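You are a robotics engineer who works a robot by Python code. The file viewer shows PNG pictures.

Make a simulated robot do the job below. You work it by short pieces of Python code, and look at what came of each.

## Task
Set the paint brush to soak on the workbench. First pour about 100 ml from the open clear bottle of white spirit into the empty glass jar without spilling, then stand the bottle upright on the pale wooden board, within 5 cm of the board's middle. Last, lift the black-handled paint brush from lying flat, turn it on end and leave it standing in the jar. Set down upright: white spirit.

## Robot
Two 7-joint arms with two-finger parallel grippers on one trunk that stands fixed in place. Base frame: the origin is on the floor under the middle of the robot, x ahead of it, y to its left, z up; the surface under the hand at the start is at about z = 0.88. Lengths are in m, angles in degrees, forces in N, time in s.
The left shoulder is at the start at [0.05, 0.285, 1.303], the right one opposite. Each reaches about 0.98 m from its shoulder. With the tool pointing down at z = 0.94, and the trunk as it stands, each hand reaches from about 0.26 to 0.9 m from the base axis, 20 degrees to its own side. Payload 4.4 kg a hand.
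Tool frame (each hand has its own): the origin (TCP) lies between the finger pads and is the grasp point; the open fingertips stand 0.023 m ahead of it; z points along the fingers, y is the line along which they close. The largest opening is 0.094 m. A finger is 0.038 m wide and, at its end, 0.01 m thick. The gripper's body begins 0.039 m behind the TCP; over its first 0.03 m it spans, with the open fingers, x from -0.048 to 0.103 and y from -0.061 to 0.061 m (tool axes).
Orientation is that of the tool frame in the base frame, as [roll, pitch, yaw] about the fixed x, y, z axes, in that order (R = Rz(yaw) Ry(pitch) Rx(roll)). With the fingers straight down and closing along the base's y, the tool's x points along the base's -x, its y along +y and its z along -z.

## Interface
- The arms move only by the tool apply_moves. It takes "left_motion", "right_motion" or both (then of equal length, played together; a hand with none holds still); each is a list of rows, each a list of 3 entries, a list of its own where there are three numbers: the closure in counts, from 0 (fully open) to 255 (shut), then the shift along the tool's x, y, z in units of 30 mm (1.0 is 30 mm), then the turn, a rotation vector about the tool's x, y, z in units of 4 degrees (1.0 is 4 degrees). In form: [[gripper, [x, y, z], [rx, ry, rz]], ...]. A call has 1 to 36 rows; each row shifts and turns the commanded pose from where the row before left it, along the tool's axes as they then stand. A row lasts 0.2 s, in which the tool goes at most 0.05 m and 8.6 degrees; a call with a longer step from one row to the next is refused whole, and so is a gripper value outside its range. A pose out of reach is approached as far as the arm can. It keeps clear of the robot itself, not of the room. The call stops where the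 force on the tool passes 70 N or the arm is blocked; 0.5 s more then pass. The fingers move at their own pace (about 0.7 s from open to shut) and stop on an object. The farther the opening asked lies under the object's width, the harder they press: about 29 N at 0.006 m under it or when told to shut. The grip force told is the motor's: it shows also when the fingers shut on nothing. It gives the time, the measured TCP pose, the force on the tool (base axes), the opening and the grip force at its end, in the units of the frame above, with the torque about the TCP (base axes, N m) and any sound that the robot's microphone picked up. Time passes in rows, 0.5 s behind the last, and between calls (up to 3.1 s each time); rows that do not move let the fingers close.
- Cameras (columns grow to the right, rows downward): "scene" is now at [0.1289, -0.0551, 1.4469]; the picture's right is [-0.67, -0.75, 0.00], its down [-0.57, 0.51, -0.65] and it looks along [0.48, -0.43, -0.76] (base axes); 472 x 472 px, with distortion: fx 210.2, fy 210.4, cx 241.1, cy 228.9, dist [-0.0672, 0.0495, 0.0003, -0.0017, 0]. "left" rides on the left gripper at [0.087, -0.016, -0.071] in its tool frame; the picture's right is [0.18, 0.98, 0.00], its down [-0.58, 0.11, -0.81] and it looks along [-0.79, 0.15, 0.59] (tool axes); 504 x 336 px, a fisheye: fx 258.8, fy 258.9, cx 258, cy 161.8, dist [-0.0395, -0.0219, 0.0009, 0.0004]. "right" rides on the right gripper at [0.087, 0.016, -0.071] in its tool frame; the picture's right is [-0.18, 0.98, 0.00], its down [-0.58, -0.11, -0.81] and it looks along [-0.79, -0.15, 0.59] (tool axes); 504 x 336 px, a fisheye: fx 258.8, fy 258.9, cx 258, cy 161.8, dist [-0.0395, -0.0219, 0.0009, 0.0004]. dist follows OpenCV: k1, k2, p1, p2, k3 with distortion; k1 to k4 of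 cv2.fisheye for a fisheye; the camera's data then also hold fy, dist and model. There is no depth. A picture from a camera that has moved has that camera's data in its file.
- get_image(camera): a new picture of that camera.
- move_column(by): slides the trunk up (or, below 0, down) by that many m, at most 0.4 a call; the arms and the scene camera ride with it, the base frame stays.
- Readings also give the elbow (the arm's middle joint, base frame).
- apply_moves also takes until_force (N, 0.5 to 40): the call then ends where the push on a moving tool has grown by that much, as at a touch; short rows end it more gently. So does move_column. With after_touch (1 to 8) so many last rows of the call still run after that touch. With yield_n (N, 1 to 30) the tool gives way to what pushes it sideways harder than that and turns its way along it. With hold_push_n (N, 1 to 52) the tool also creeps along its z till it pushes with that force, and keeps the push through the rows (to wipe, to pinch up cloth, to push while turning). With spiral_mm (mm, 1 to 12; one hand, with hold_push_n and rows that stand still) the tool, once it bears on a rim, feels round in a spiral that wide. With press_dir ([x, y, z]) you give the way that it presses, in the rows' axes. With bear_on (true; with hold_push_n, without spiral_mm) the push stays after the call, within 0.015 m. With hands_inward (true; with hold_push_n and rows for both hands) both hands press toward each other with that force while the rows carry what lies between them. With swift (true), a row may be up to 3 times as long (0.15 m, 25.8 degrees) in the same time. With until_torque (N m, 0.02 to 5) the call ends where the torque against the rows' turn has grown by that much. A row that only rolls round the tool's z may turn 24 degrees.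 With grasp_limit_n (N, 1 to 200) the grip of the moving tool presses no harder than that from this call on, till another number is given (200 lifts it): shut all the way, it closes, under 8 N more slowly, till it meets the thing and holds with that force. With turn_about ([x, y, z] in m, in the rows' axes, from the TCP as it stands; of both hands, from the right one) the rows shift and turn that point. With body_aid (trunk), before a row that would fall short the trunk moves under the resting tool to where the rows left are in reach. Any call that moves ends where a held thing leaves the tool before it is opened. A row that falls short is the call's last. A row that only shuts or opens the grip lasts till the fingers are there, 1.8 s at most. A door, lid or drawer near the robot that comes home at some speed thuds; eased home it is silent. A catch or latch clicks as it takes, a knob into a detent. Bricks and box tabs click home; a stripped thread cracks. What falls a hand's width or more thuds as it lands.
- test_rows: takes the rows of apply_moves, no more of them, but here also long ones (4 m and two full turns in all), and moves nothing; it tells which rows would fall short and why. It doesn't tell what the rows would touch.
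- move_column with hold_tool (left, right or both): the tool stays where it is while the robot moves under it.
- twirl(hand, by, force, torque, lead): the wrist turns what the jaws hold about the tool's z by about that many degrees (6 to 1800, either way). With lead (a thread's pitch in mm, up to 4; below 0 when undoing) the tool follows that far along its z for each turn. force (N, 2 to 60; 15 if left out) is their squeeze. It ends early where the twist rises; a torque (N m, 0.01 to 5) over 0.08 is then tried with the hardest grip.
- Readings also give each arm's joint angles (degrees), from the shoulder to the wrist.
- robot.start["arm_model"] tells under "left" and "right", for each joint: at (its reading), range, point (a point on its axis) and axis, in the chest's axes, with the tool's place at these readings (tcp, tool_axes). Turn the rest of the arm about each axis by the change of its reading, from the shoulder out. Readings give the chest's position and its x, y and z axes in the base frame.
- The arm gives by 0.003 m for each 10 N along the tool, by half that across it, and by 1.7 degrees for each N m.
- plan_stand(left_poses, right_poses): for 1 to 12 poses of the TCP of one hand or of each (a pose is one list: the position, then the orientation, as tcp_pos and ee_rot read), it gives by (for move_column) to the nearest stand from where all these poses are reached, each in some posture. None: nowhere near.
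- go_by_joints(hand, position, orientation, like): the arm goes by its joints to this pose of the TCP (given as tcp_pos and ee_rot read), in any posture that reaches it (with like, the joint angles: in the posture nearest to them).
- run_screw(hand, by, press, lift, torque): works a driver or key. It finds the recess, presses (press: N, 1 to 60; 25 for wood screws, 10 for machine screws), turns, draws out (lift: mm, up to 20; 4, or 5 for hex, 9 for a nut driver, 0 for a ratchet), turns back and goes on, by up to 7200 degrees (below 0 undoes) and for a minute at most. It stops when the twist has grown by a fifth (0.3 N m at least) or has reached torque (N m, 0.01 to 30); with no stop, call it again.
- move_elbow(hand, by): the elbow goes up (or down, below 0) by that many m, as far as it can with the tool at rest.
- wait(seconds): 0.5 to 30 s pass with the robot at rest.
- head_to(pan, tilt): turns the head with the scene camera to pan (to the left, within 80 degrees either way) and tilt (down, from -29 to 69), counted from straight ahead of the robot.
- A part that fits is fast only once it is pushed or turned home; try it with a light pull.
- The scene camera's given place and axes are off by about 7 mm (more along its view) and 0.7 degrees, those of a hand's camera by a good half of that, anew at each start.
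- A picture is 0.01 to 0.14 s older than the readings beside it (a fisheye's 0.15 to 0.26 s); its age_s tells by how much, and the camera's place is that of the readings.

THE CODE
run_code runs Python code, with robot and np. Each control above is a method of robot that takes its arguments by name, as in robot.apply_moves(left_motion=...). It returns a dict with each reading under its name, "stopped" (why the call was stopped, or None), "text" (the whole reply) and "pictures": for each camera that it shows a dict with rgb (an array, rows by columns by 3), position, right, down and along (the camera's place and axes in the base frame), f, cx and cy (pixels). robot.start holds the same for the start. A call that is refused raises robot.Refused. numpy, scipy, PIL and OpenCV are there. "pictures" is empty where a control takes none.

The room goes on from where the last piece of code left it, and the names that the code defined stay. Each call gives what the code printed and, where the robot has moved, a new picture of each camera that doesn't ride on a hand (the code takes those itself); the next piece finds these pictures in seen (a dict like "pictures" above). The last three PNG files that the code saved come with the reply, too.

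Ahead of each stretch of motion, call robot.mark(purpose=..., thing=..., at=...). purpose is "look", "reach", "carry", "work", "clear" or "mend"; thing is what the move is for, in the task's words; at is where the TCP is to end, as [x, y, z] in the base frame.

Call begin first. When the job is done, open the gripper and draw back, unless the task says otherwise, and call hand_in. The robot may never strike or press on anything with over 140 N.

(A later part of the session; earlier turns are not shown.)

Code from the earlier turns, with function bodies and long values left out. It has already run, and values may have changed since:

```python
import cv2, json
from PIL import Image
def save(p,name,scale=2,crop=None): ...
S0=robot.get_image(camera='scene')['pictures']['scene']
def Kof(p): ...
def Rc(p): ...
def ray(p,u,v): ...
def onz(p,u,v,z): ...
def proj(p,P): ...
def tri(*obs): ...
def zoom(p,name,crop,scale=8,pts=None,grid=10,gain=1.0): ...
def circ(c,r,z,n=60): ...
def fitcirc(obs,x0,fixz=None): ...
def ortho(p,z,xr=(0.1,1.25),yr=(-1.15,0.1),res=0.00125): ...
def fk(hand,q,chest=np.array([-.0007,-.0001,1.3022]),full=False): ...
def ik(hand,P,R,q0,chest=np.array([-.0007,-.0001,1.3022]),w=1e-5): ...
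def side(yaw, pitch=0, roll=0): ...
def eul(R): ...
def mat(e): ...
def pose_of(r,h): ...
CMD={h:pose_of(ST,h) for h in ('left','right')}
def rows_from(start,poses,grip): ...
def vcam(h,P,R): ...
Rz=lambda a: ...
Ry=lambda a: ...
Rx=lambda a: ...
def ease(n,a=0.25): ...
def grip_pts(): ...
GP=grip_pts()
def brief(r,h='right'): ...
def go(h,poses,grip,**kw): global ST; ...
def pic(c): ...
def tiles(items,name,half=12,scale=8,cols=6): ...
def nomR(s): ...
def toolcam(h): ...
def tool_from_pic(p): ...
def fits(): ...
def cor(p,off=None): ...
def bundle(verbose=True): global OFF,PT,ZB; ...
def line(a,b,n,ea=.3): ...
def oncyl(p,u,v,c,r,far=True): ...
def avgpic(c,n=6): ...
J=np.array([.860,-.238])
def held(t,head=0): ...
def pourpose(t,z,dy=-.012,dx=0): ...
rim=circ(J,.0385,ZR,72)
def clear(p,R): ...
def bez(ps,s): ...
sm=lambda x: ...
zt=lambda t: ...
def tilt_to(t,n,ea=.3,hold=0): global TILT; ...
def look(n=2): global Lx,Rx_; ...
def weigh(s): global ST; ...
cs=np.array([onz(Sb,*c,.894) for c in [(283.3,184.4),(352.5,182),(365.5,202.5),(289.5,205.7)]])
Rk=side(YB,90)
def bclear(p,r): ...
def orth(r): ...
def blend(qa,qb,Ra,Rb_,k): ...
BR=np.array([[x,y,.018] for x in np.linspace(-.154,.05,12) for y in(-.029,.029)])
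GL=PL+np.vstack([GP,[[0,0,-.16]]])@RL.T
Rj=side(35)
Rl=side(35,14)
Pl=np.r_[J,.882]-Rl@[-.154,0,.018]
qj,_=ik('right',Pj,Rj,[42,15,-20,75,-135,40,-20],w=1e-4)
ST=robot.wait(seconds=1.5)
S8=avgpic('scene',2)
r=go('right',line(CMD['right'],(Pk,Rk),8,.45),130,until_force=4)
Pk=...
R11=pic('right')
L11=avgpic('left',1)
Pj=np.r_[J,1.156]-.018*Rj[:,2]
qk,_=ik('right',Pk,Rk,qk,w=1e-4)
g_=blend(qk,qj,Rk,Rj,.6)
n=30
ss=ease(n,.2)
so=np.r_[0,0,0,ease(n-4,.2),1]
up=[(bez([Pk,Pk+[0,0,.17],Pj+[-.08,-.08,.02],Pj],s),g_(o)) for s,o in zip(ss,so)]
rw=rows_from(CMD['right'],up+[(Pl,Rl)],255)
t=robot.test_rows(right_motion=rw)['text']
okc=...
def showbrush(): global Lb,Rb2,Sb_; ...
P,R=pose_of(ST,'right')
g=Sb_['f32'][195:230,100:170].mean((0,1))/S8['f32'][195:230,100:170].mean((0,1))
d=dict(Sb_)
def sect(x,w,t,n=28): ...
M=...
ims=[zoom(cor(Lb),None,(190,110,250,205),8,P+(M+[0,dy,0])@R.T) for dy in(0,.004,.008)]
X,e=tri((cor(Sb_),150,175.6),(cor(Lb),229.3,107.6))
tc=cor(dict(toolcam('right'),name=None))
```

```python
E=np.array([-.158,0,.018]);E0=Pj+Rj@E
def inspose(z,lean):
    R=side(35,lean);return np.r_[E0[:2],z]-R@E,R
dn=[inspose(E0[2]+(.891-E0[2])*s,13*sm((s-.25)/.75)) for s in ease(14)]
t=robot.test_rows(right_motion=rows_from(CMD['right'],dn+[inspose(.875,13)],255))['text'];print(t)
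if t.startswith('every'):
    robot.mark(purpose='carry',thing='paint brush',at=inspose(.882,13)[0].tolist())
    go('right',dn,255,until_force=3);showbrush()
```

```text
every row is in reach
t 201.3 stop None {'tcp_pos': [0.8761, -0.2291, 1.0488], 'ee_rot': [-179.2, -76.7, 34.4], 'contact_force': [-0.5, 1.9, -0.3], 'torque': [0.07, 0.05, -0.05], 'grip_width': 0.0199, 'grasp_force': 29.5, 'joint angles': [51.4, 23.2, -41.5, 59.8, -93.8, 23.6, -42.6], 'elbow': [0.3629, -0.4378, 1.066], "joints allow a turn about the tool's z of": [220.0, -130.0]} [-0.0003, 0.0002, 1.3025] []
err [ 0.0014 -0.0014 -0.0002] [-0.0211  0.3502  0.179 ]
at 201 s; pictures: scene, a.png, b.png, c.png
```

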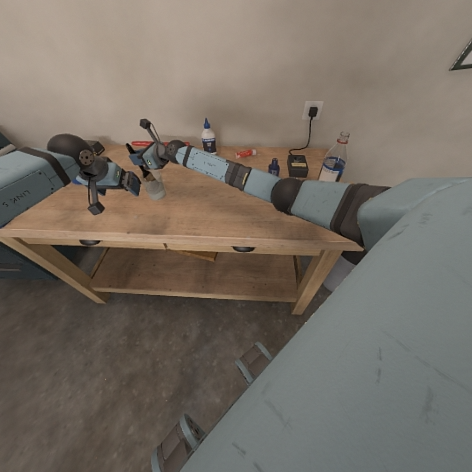

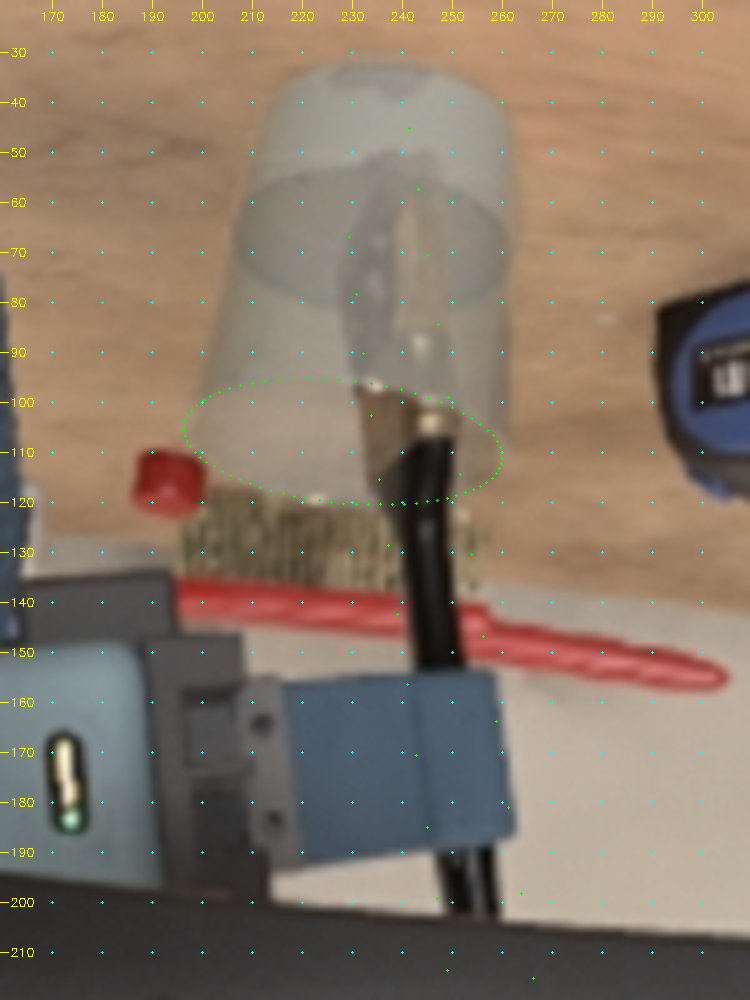

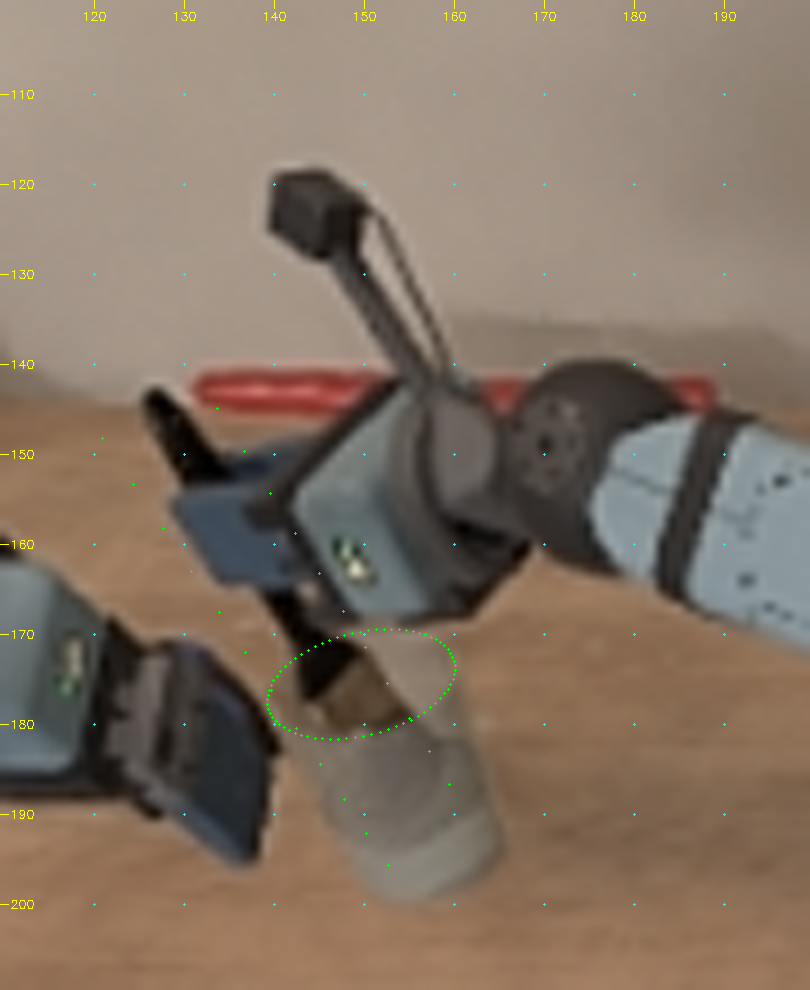

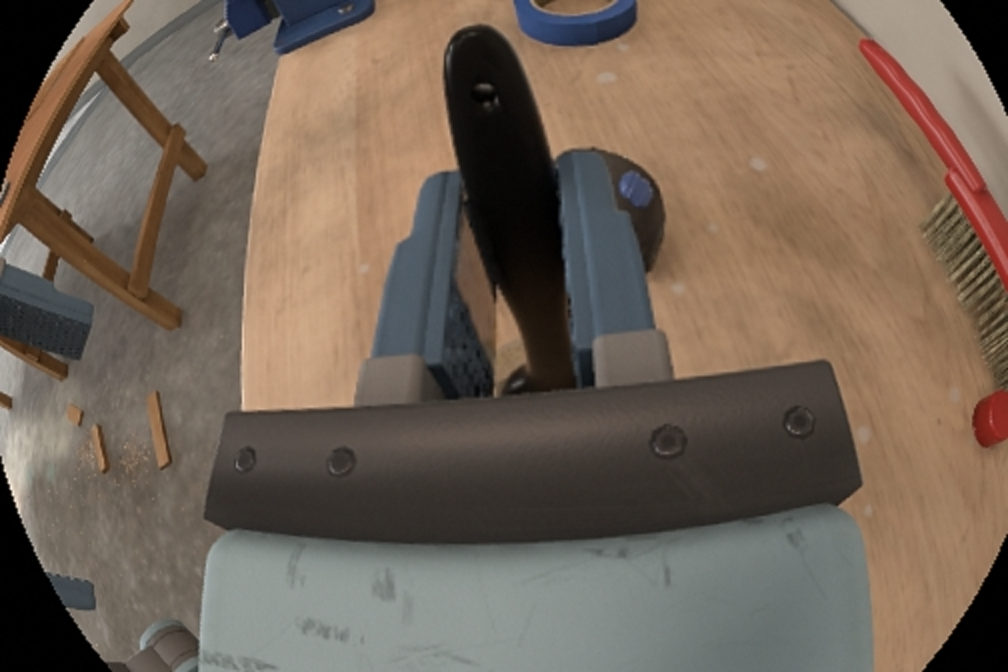

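```python
r=go('right',[inspose(.891-.0012*i,13) for i in range(1,14)],255,until_force=2.5);showbrush()
```

```text
t 204.3 stop stopped in row 13 (right hand): the force on the tool changed by as much as was asked; the commanded pose now lies on the row's line, as far along as the tool got {'tcp_pos': [0.877, -0.2286, 1.0381], 'ee_rot': [179.8, -76.8, 35.2], 'contact_force': [-0.8, 0.0, 0.1], 'torque': [-0.02, 0.02, 0.03], 'grip_width': 0.0199, 'grasp_force': 29.1, 'joint angles': [50.6, 22.5, -40.9, 58.8, -92.2, 23.2, -45.6], 'elbow': [0.3622, -0.4308, 1.0677], "joints allow a turn about the tool's z of": [220.0, -120.0]} [-0.0004, 0.0002, 1.3025] []
err [ 0.0023 -0.0009  0.0047] [-0.1521  0.1376  0.0052]
at 204 s; pictures: scene, a.png, b.png, c.png
```

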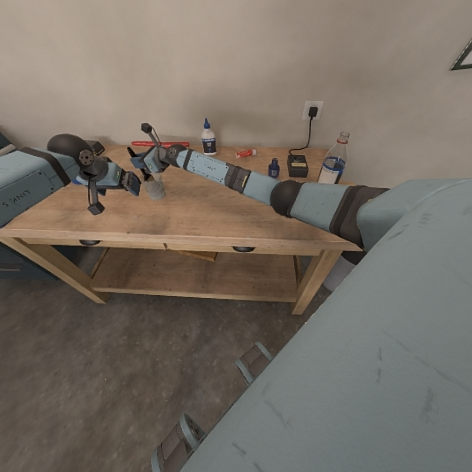

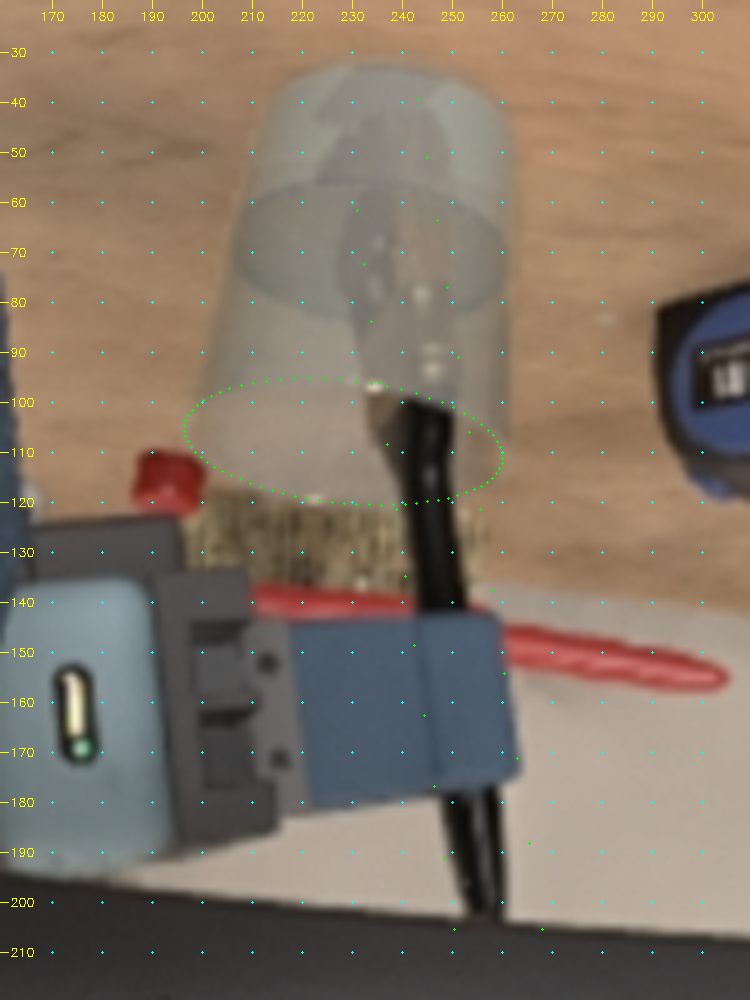

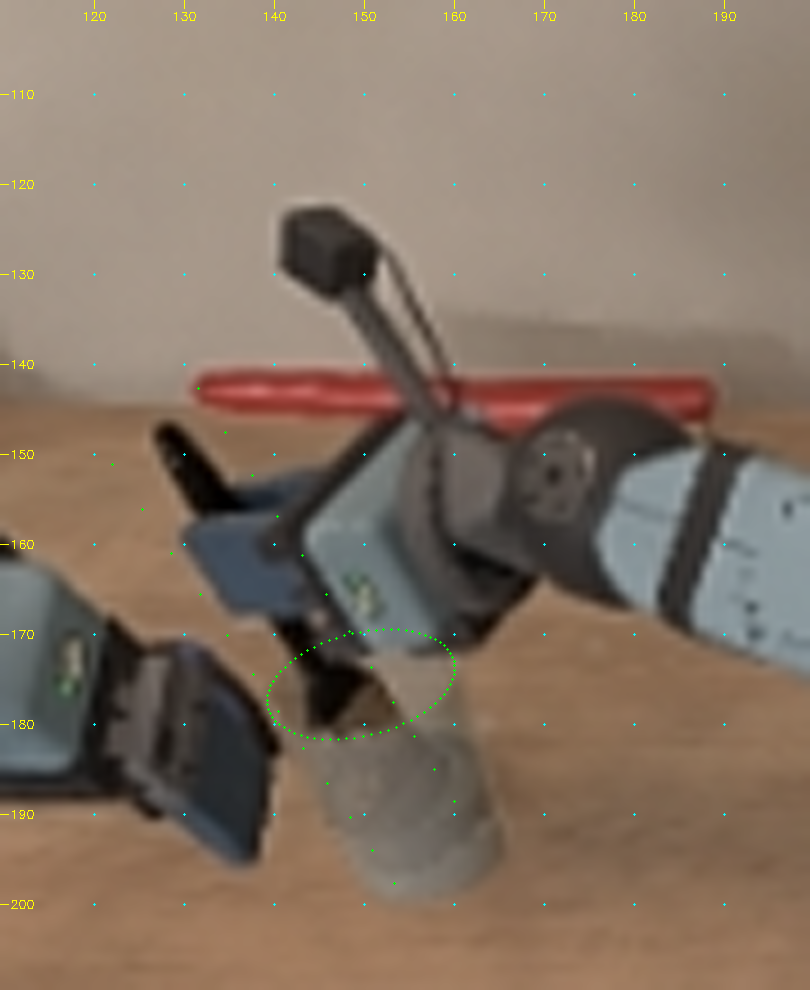

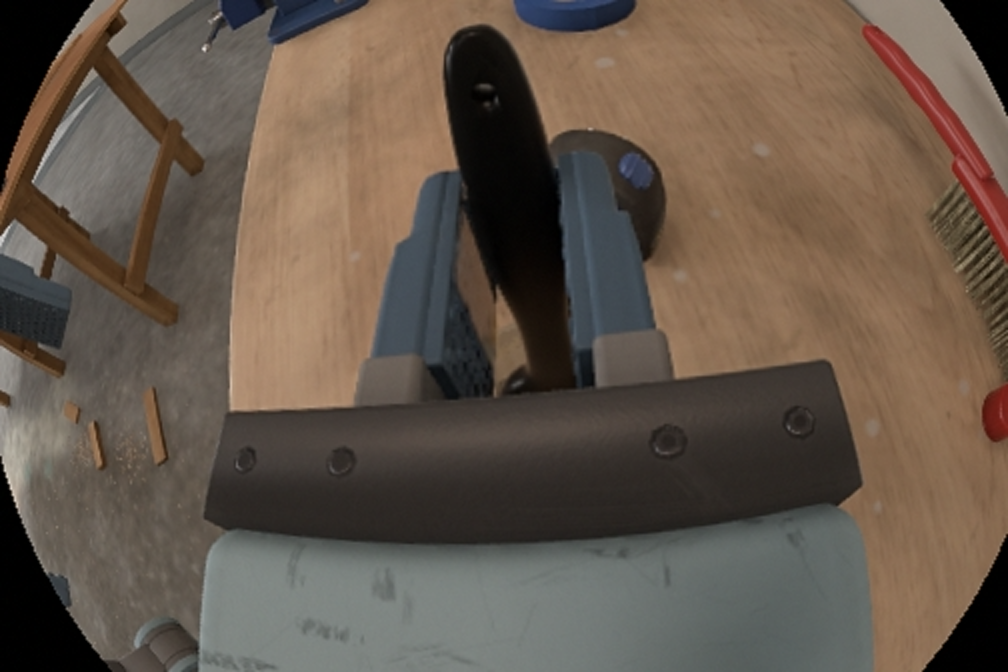

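```python
Ps,Rs=CMD['right'];Pend=Ps-.13*Rs[:,2]+[0,-.03,.05]
robot.mark(purpose='clear',thing='paint brush',at=Pend.tolist())
back=[(Ps,Rs)]*3+[(bez([Ps,Ps-.07*Rs[:,2],Pend],s),Rs) for s in ease(10)]
gr=[185,130,70]+[40,10]+[0]*8
t=robot.test_rows(right_motion=rows_from(CMD['right'],back,gr))['text'];print(t)
if t.startswith('every'):
    r=go('right',back,gr);print([l for l in r['text'].split('\n') if 'sound' in l or 'hear' in l])
    La=avgpic('left',1);ST=robot.wait(seconds=2)
    Lf=avgpic('left',2);Sf=avgpic('scene',3);Rf=avgpic('right',1)
    zoom(cor(Lf),'a.png',(0,0,504,336),2,rim,grid=0)
    Image.fromarray(np.vstack([zoom(cor(Sf),None,(20,100,380,250),3,np.vstack([cs,circ(cs.mean(0),.05,.896)]),grid=0),zoom(cor(S0),None,(20,100,380,250),3,grid=0)])).save('b.png');save(Rf,'c.png',2)
    print('brush drift px',cv2.phaseCorrelate(La['f32'].mean(2)[120:200,235:300].copy(),Lf['f32'].mean(2)[120:200,235:300].copy()))
```

```text
every row is in reach
t 208.0 stop None {'tcp_pos': [0.7722, -0.3313, 1.1176], 'ee_rot': [180.0, -76.8, 34.8], 'contact_force': [0.1, -0.3, -0.5], 'torque': [-0.01, 0.01, 0.0], 'grip_width': 0.0938, 'grasp_force': 0.0, 'joint angles': [43.6, 44.0, -38.6, 86.2, -98.8, 26.5, -24.4], 'elbow': [0.2761, -0.5666, 1.0867], "joints allow a turn about the tool's z of": [240.0, -150.0]} [-0.0003, 0.0002, 1.3025] []
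err [-0.0011 -0.0001 -0.0002] [ 0.0374  0.0262 -0.2053]
[]
brush drift px ((-0.11690039547465148, -0.007567601652993972), 0.9892012853589323)
at 210 s; pictures: scene, a.png, b.png, c.png
```

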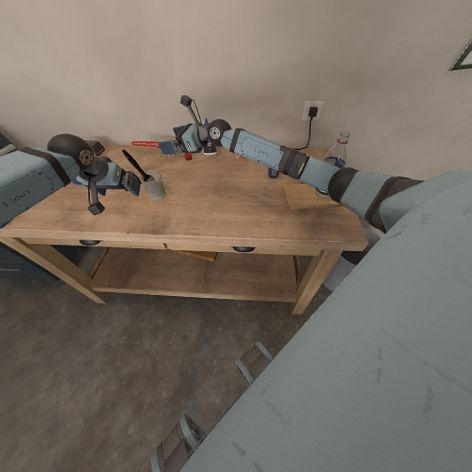

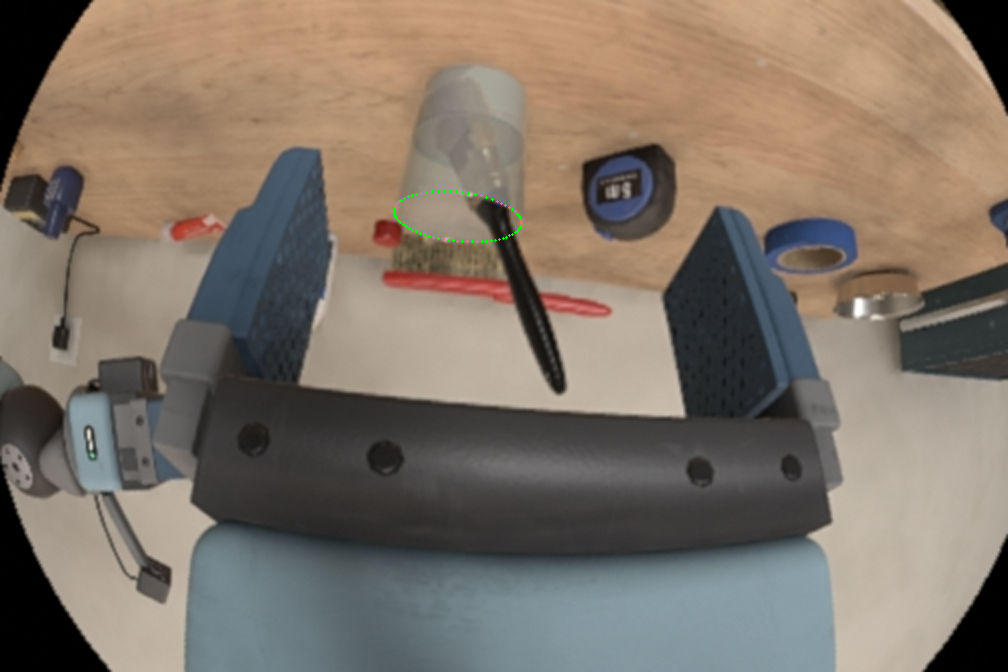

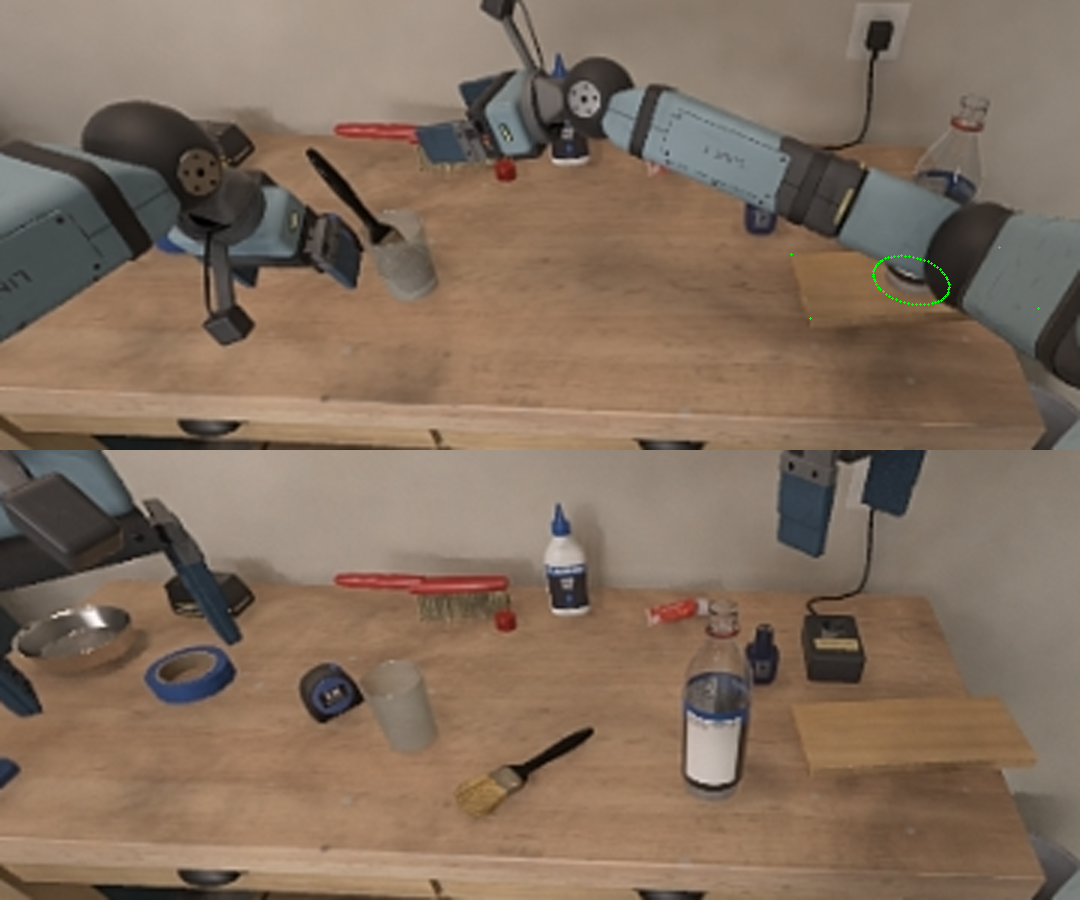

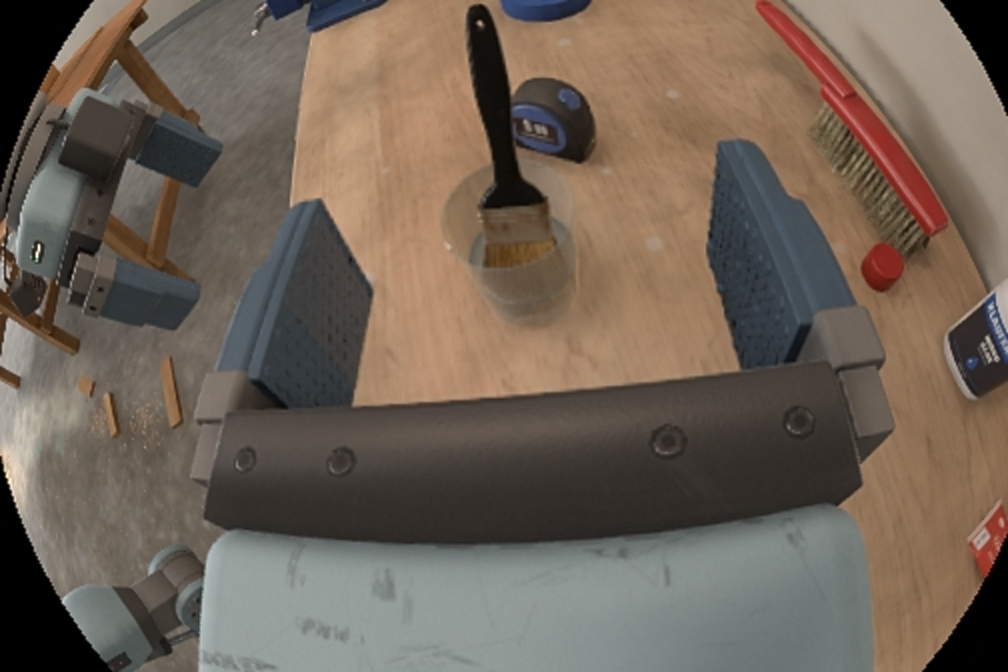

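```python
tip,e=tri((cor(Lf),280,195),(cor(Rf),238.5,3),(cor(Sf),123,150));nk,e2=tri((cor(Lf),247,107),(cor(Rf),255,94))
print(tip,e,nk,e2,'lean',np.degrees(np.arccos((tip-nk)[2]/np.linalg.norm(tip-nk))))
m=onz(cor(Sf),344.3,134,1.136);print('bottle',m,'off middle',np.linalg.norm(m[:2]-cs.mean(0)[:2]))
brief(ST);brief(ST,'left')
```

```text
[ 0.9229 -0.1983  1.0676] [array([-1.1, -0.3]), array([0.5, 0.5]), array([-0.6, -0.1])] [ 0.8791 -0.2251  0.9648] [array([-0.2, -0.3]), array([-0. , -0.3])] lean 26.56437759893636
bottle [ 0.4    -0.7318  1.136 ] off middle 0.001850932865215765
t 210.0 stop None {'tcp_pos': [0.7723, -0.3313, 1.1173], 'ee_rot': [-179.9, -76.7, 34.8], 'contact_force': [-1.0, -0.4, 0.3], 'mean force': [-0.03, 0.06, 0.01], 'torque': [0.02, -0.01, 0.0], 'grip_width': 0.0938, 'grasp_force': 0.1, 'joint angles': [43.6, 44.0, -38.6, 86.1, -98.8, 26.5, -24.5], 'elbow': [0.2761, -0.5666, 1.0867]} [-0.0003, 0.0001, 1.3025] []
t 210.0 stop None {'tcp_pos': [0.7388, -0.1048, 1.0644], 'ee_rot': [-179.8, 25.1, 136.1], 'contact_force': [0.1, 0.6, -0.1], 'mean force': [-0.14, 0.09, 0.07], 'torque': [0.01, -0.01, 0.02], 'grip_width': 0.0944, 'grasp_force': 0.0, 'joint angles': [79.8, 1.2, -86.3, 60.0, -107.2, 63.7, -163.8], 'elbow': [0.4631, 0.2759, 1.2287]} [-0.0003, 0.0001, 1.3025] []
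at 210 s; pictures: none, as the robot has not moved
```

Request:
hand_in()

```text
Handed in.
```

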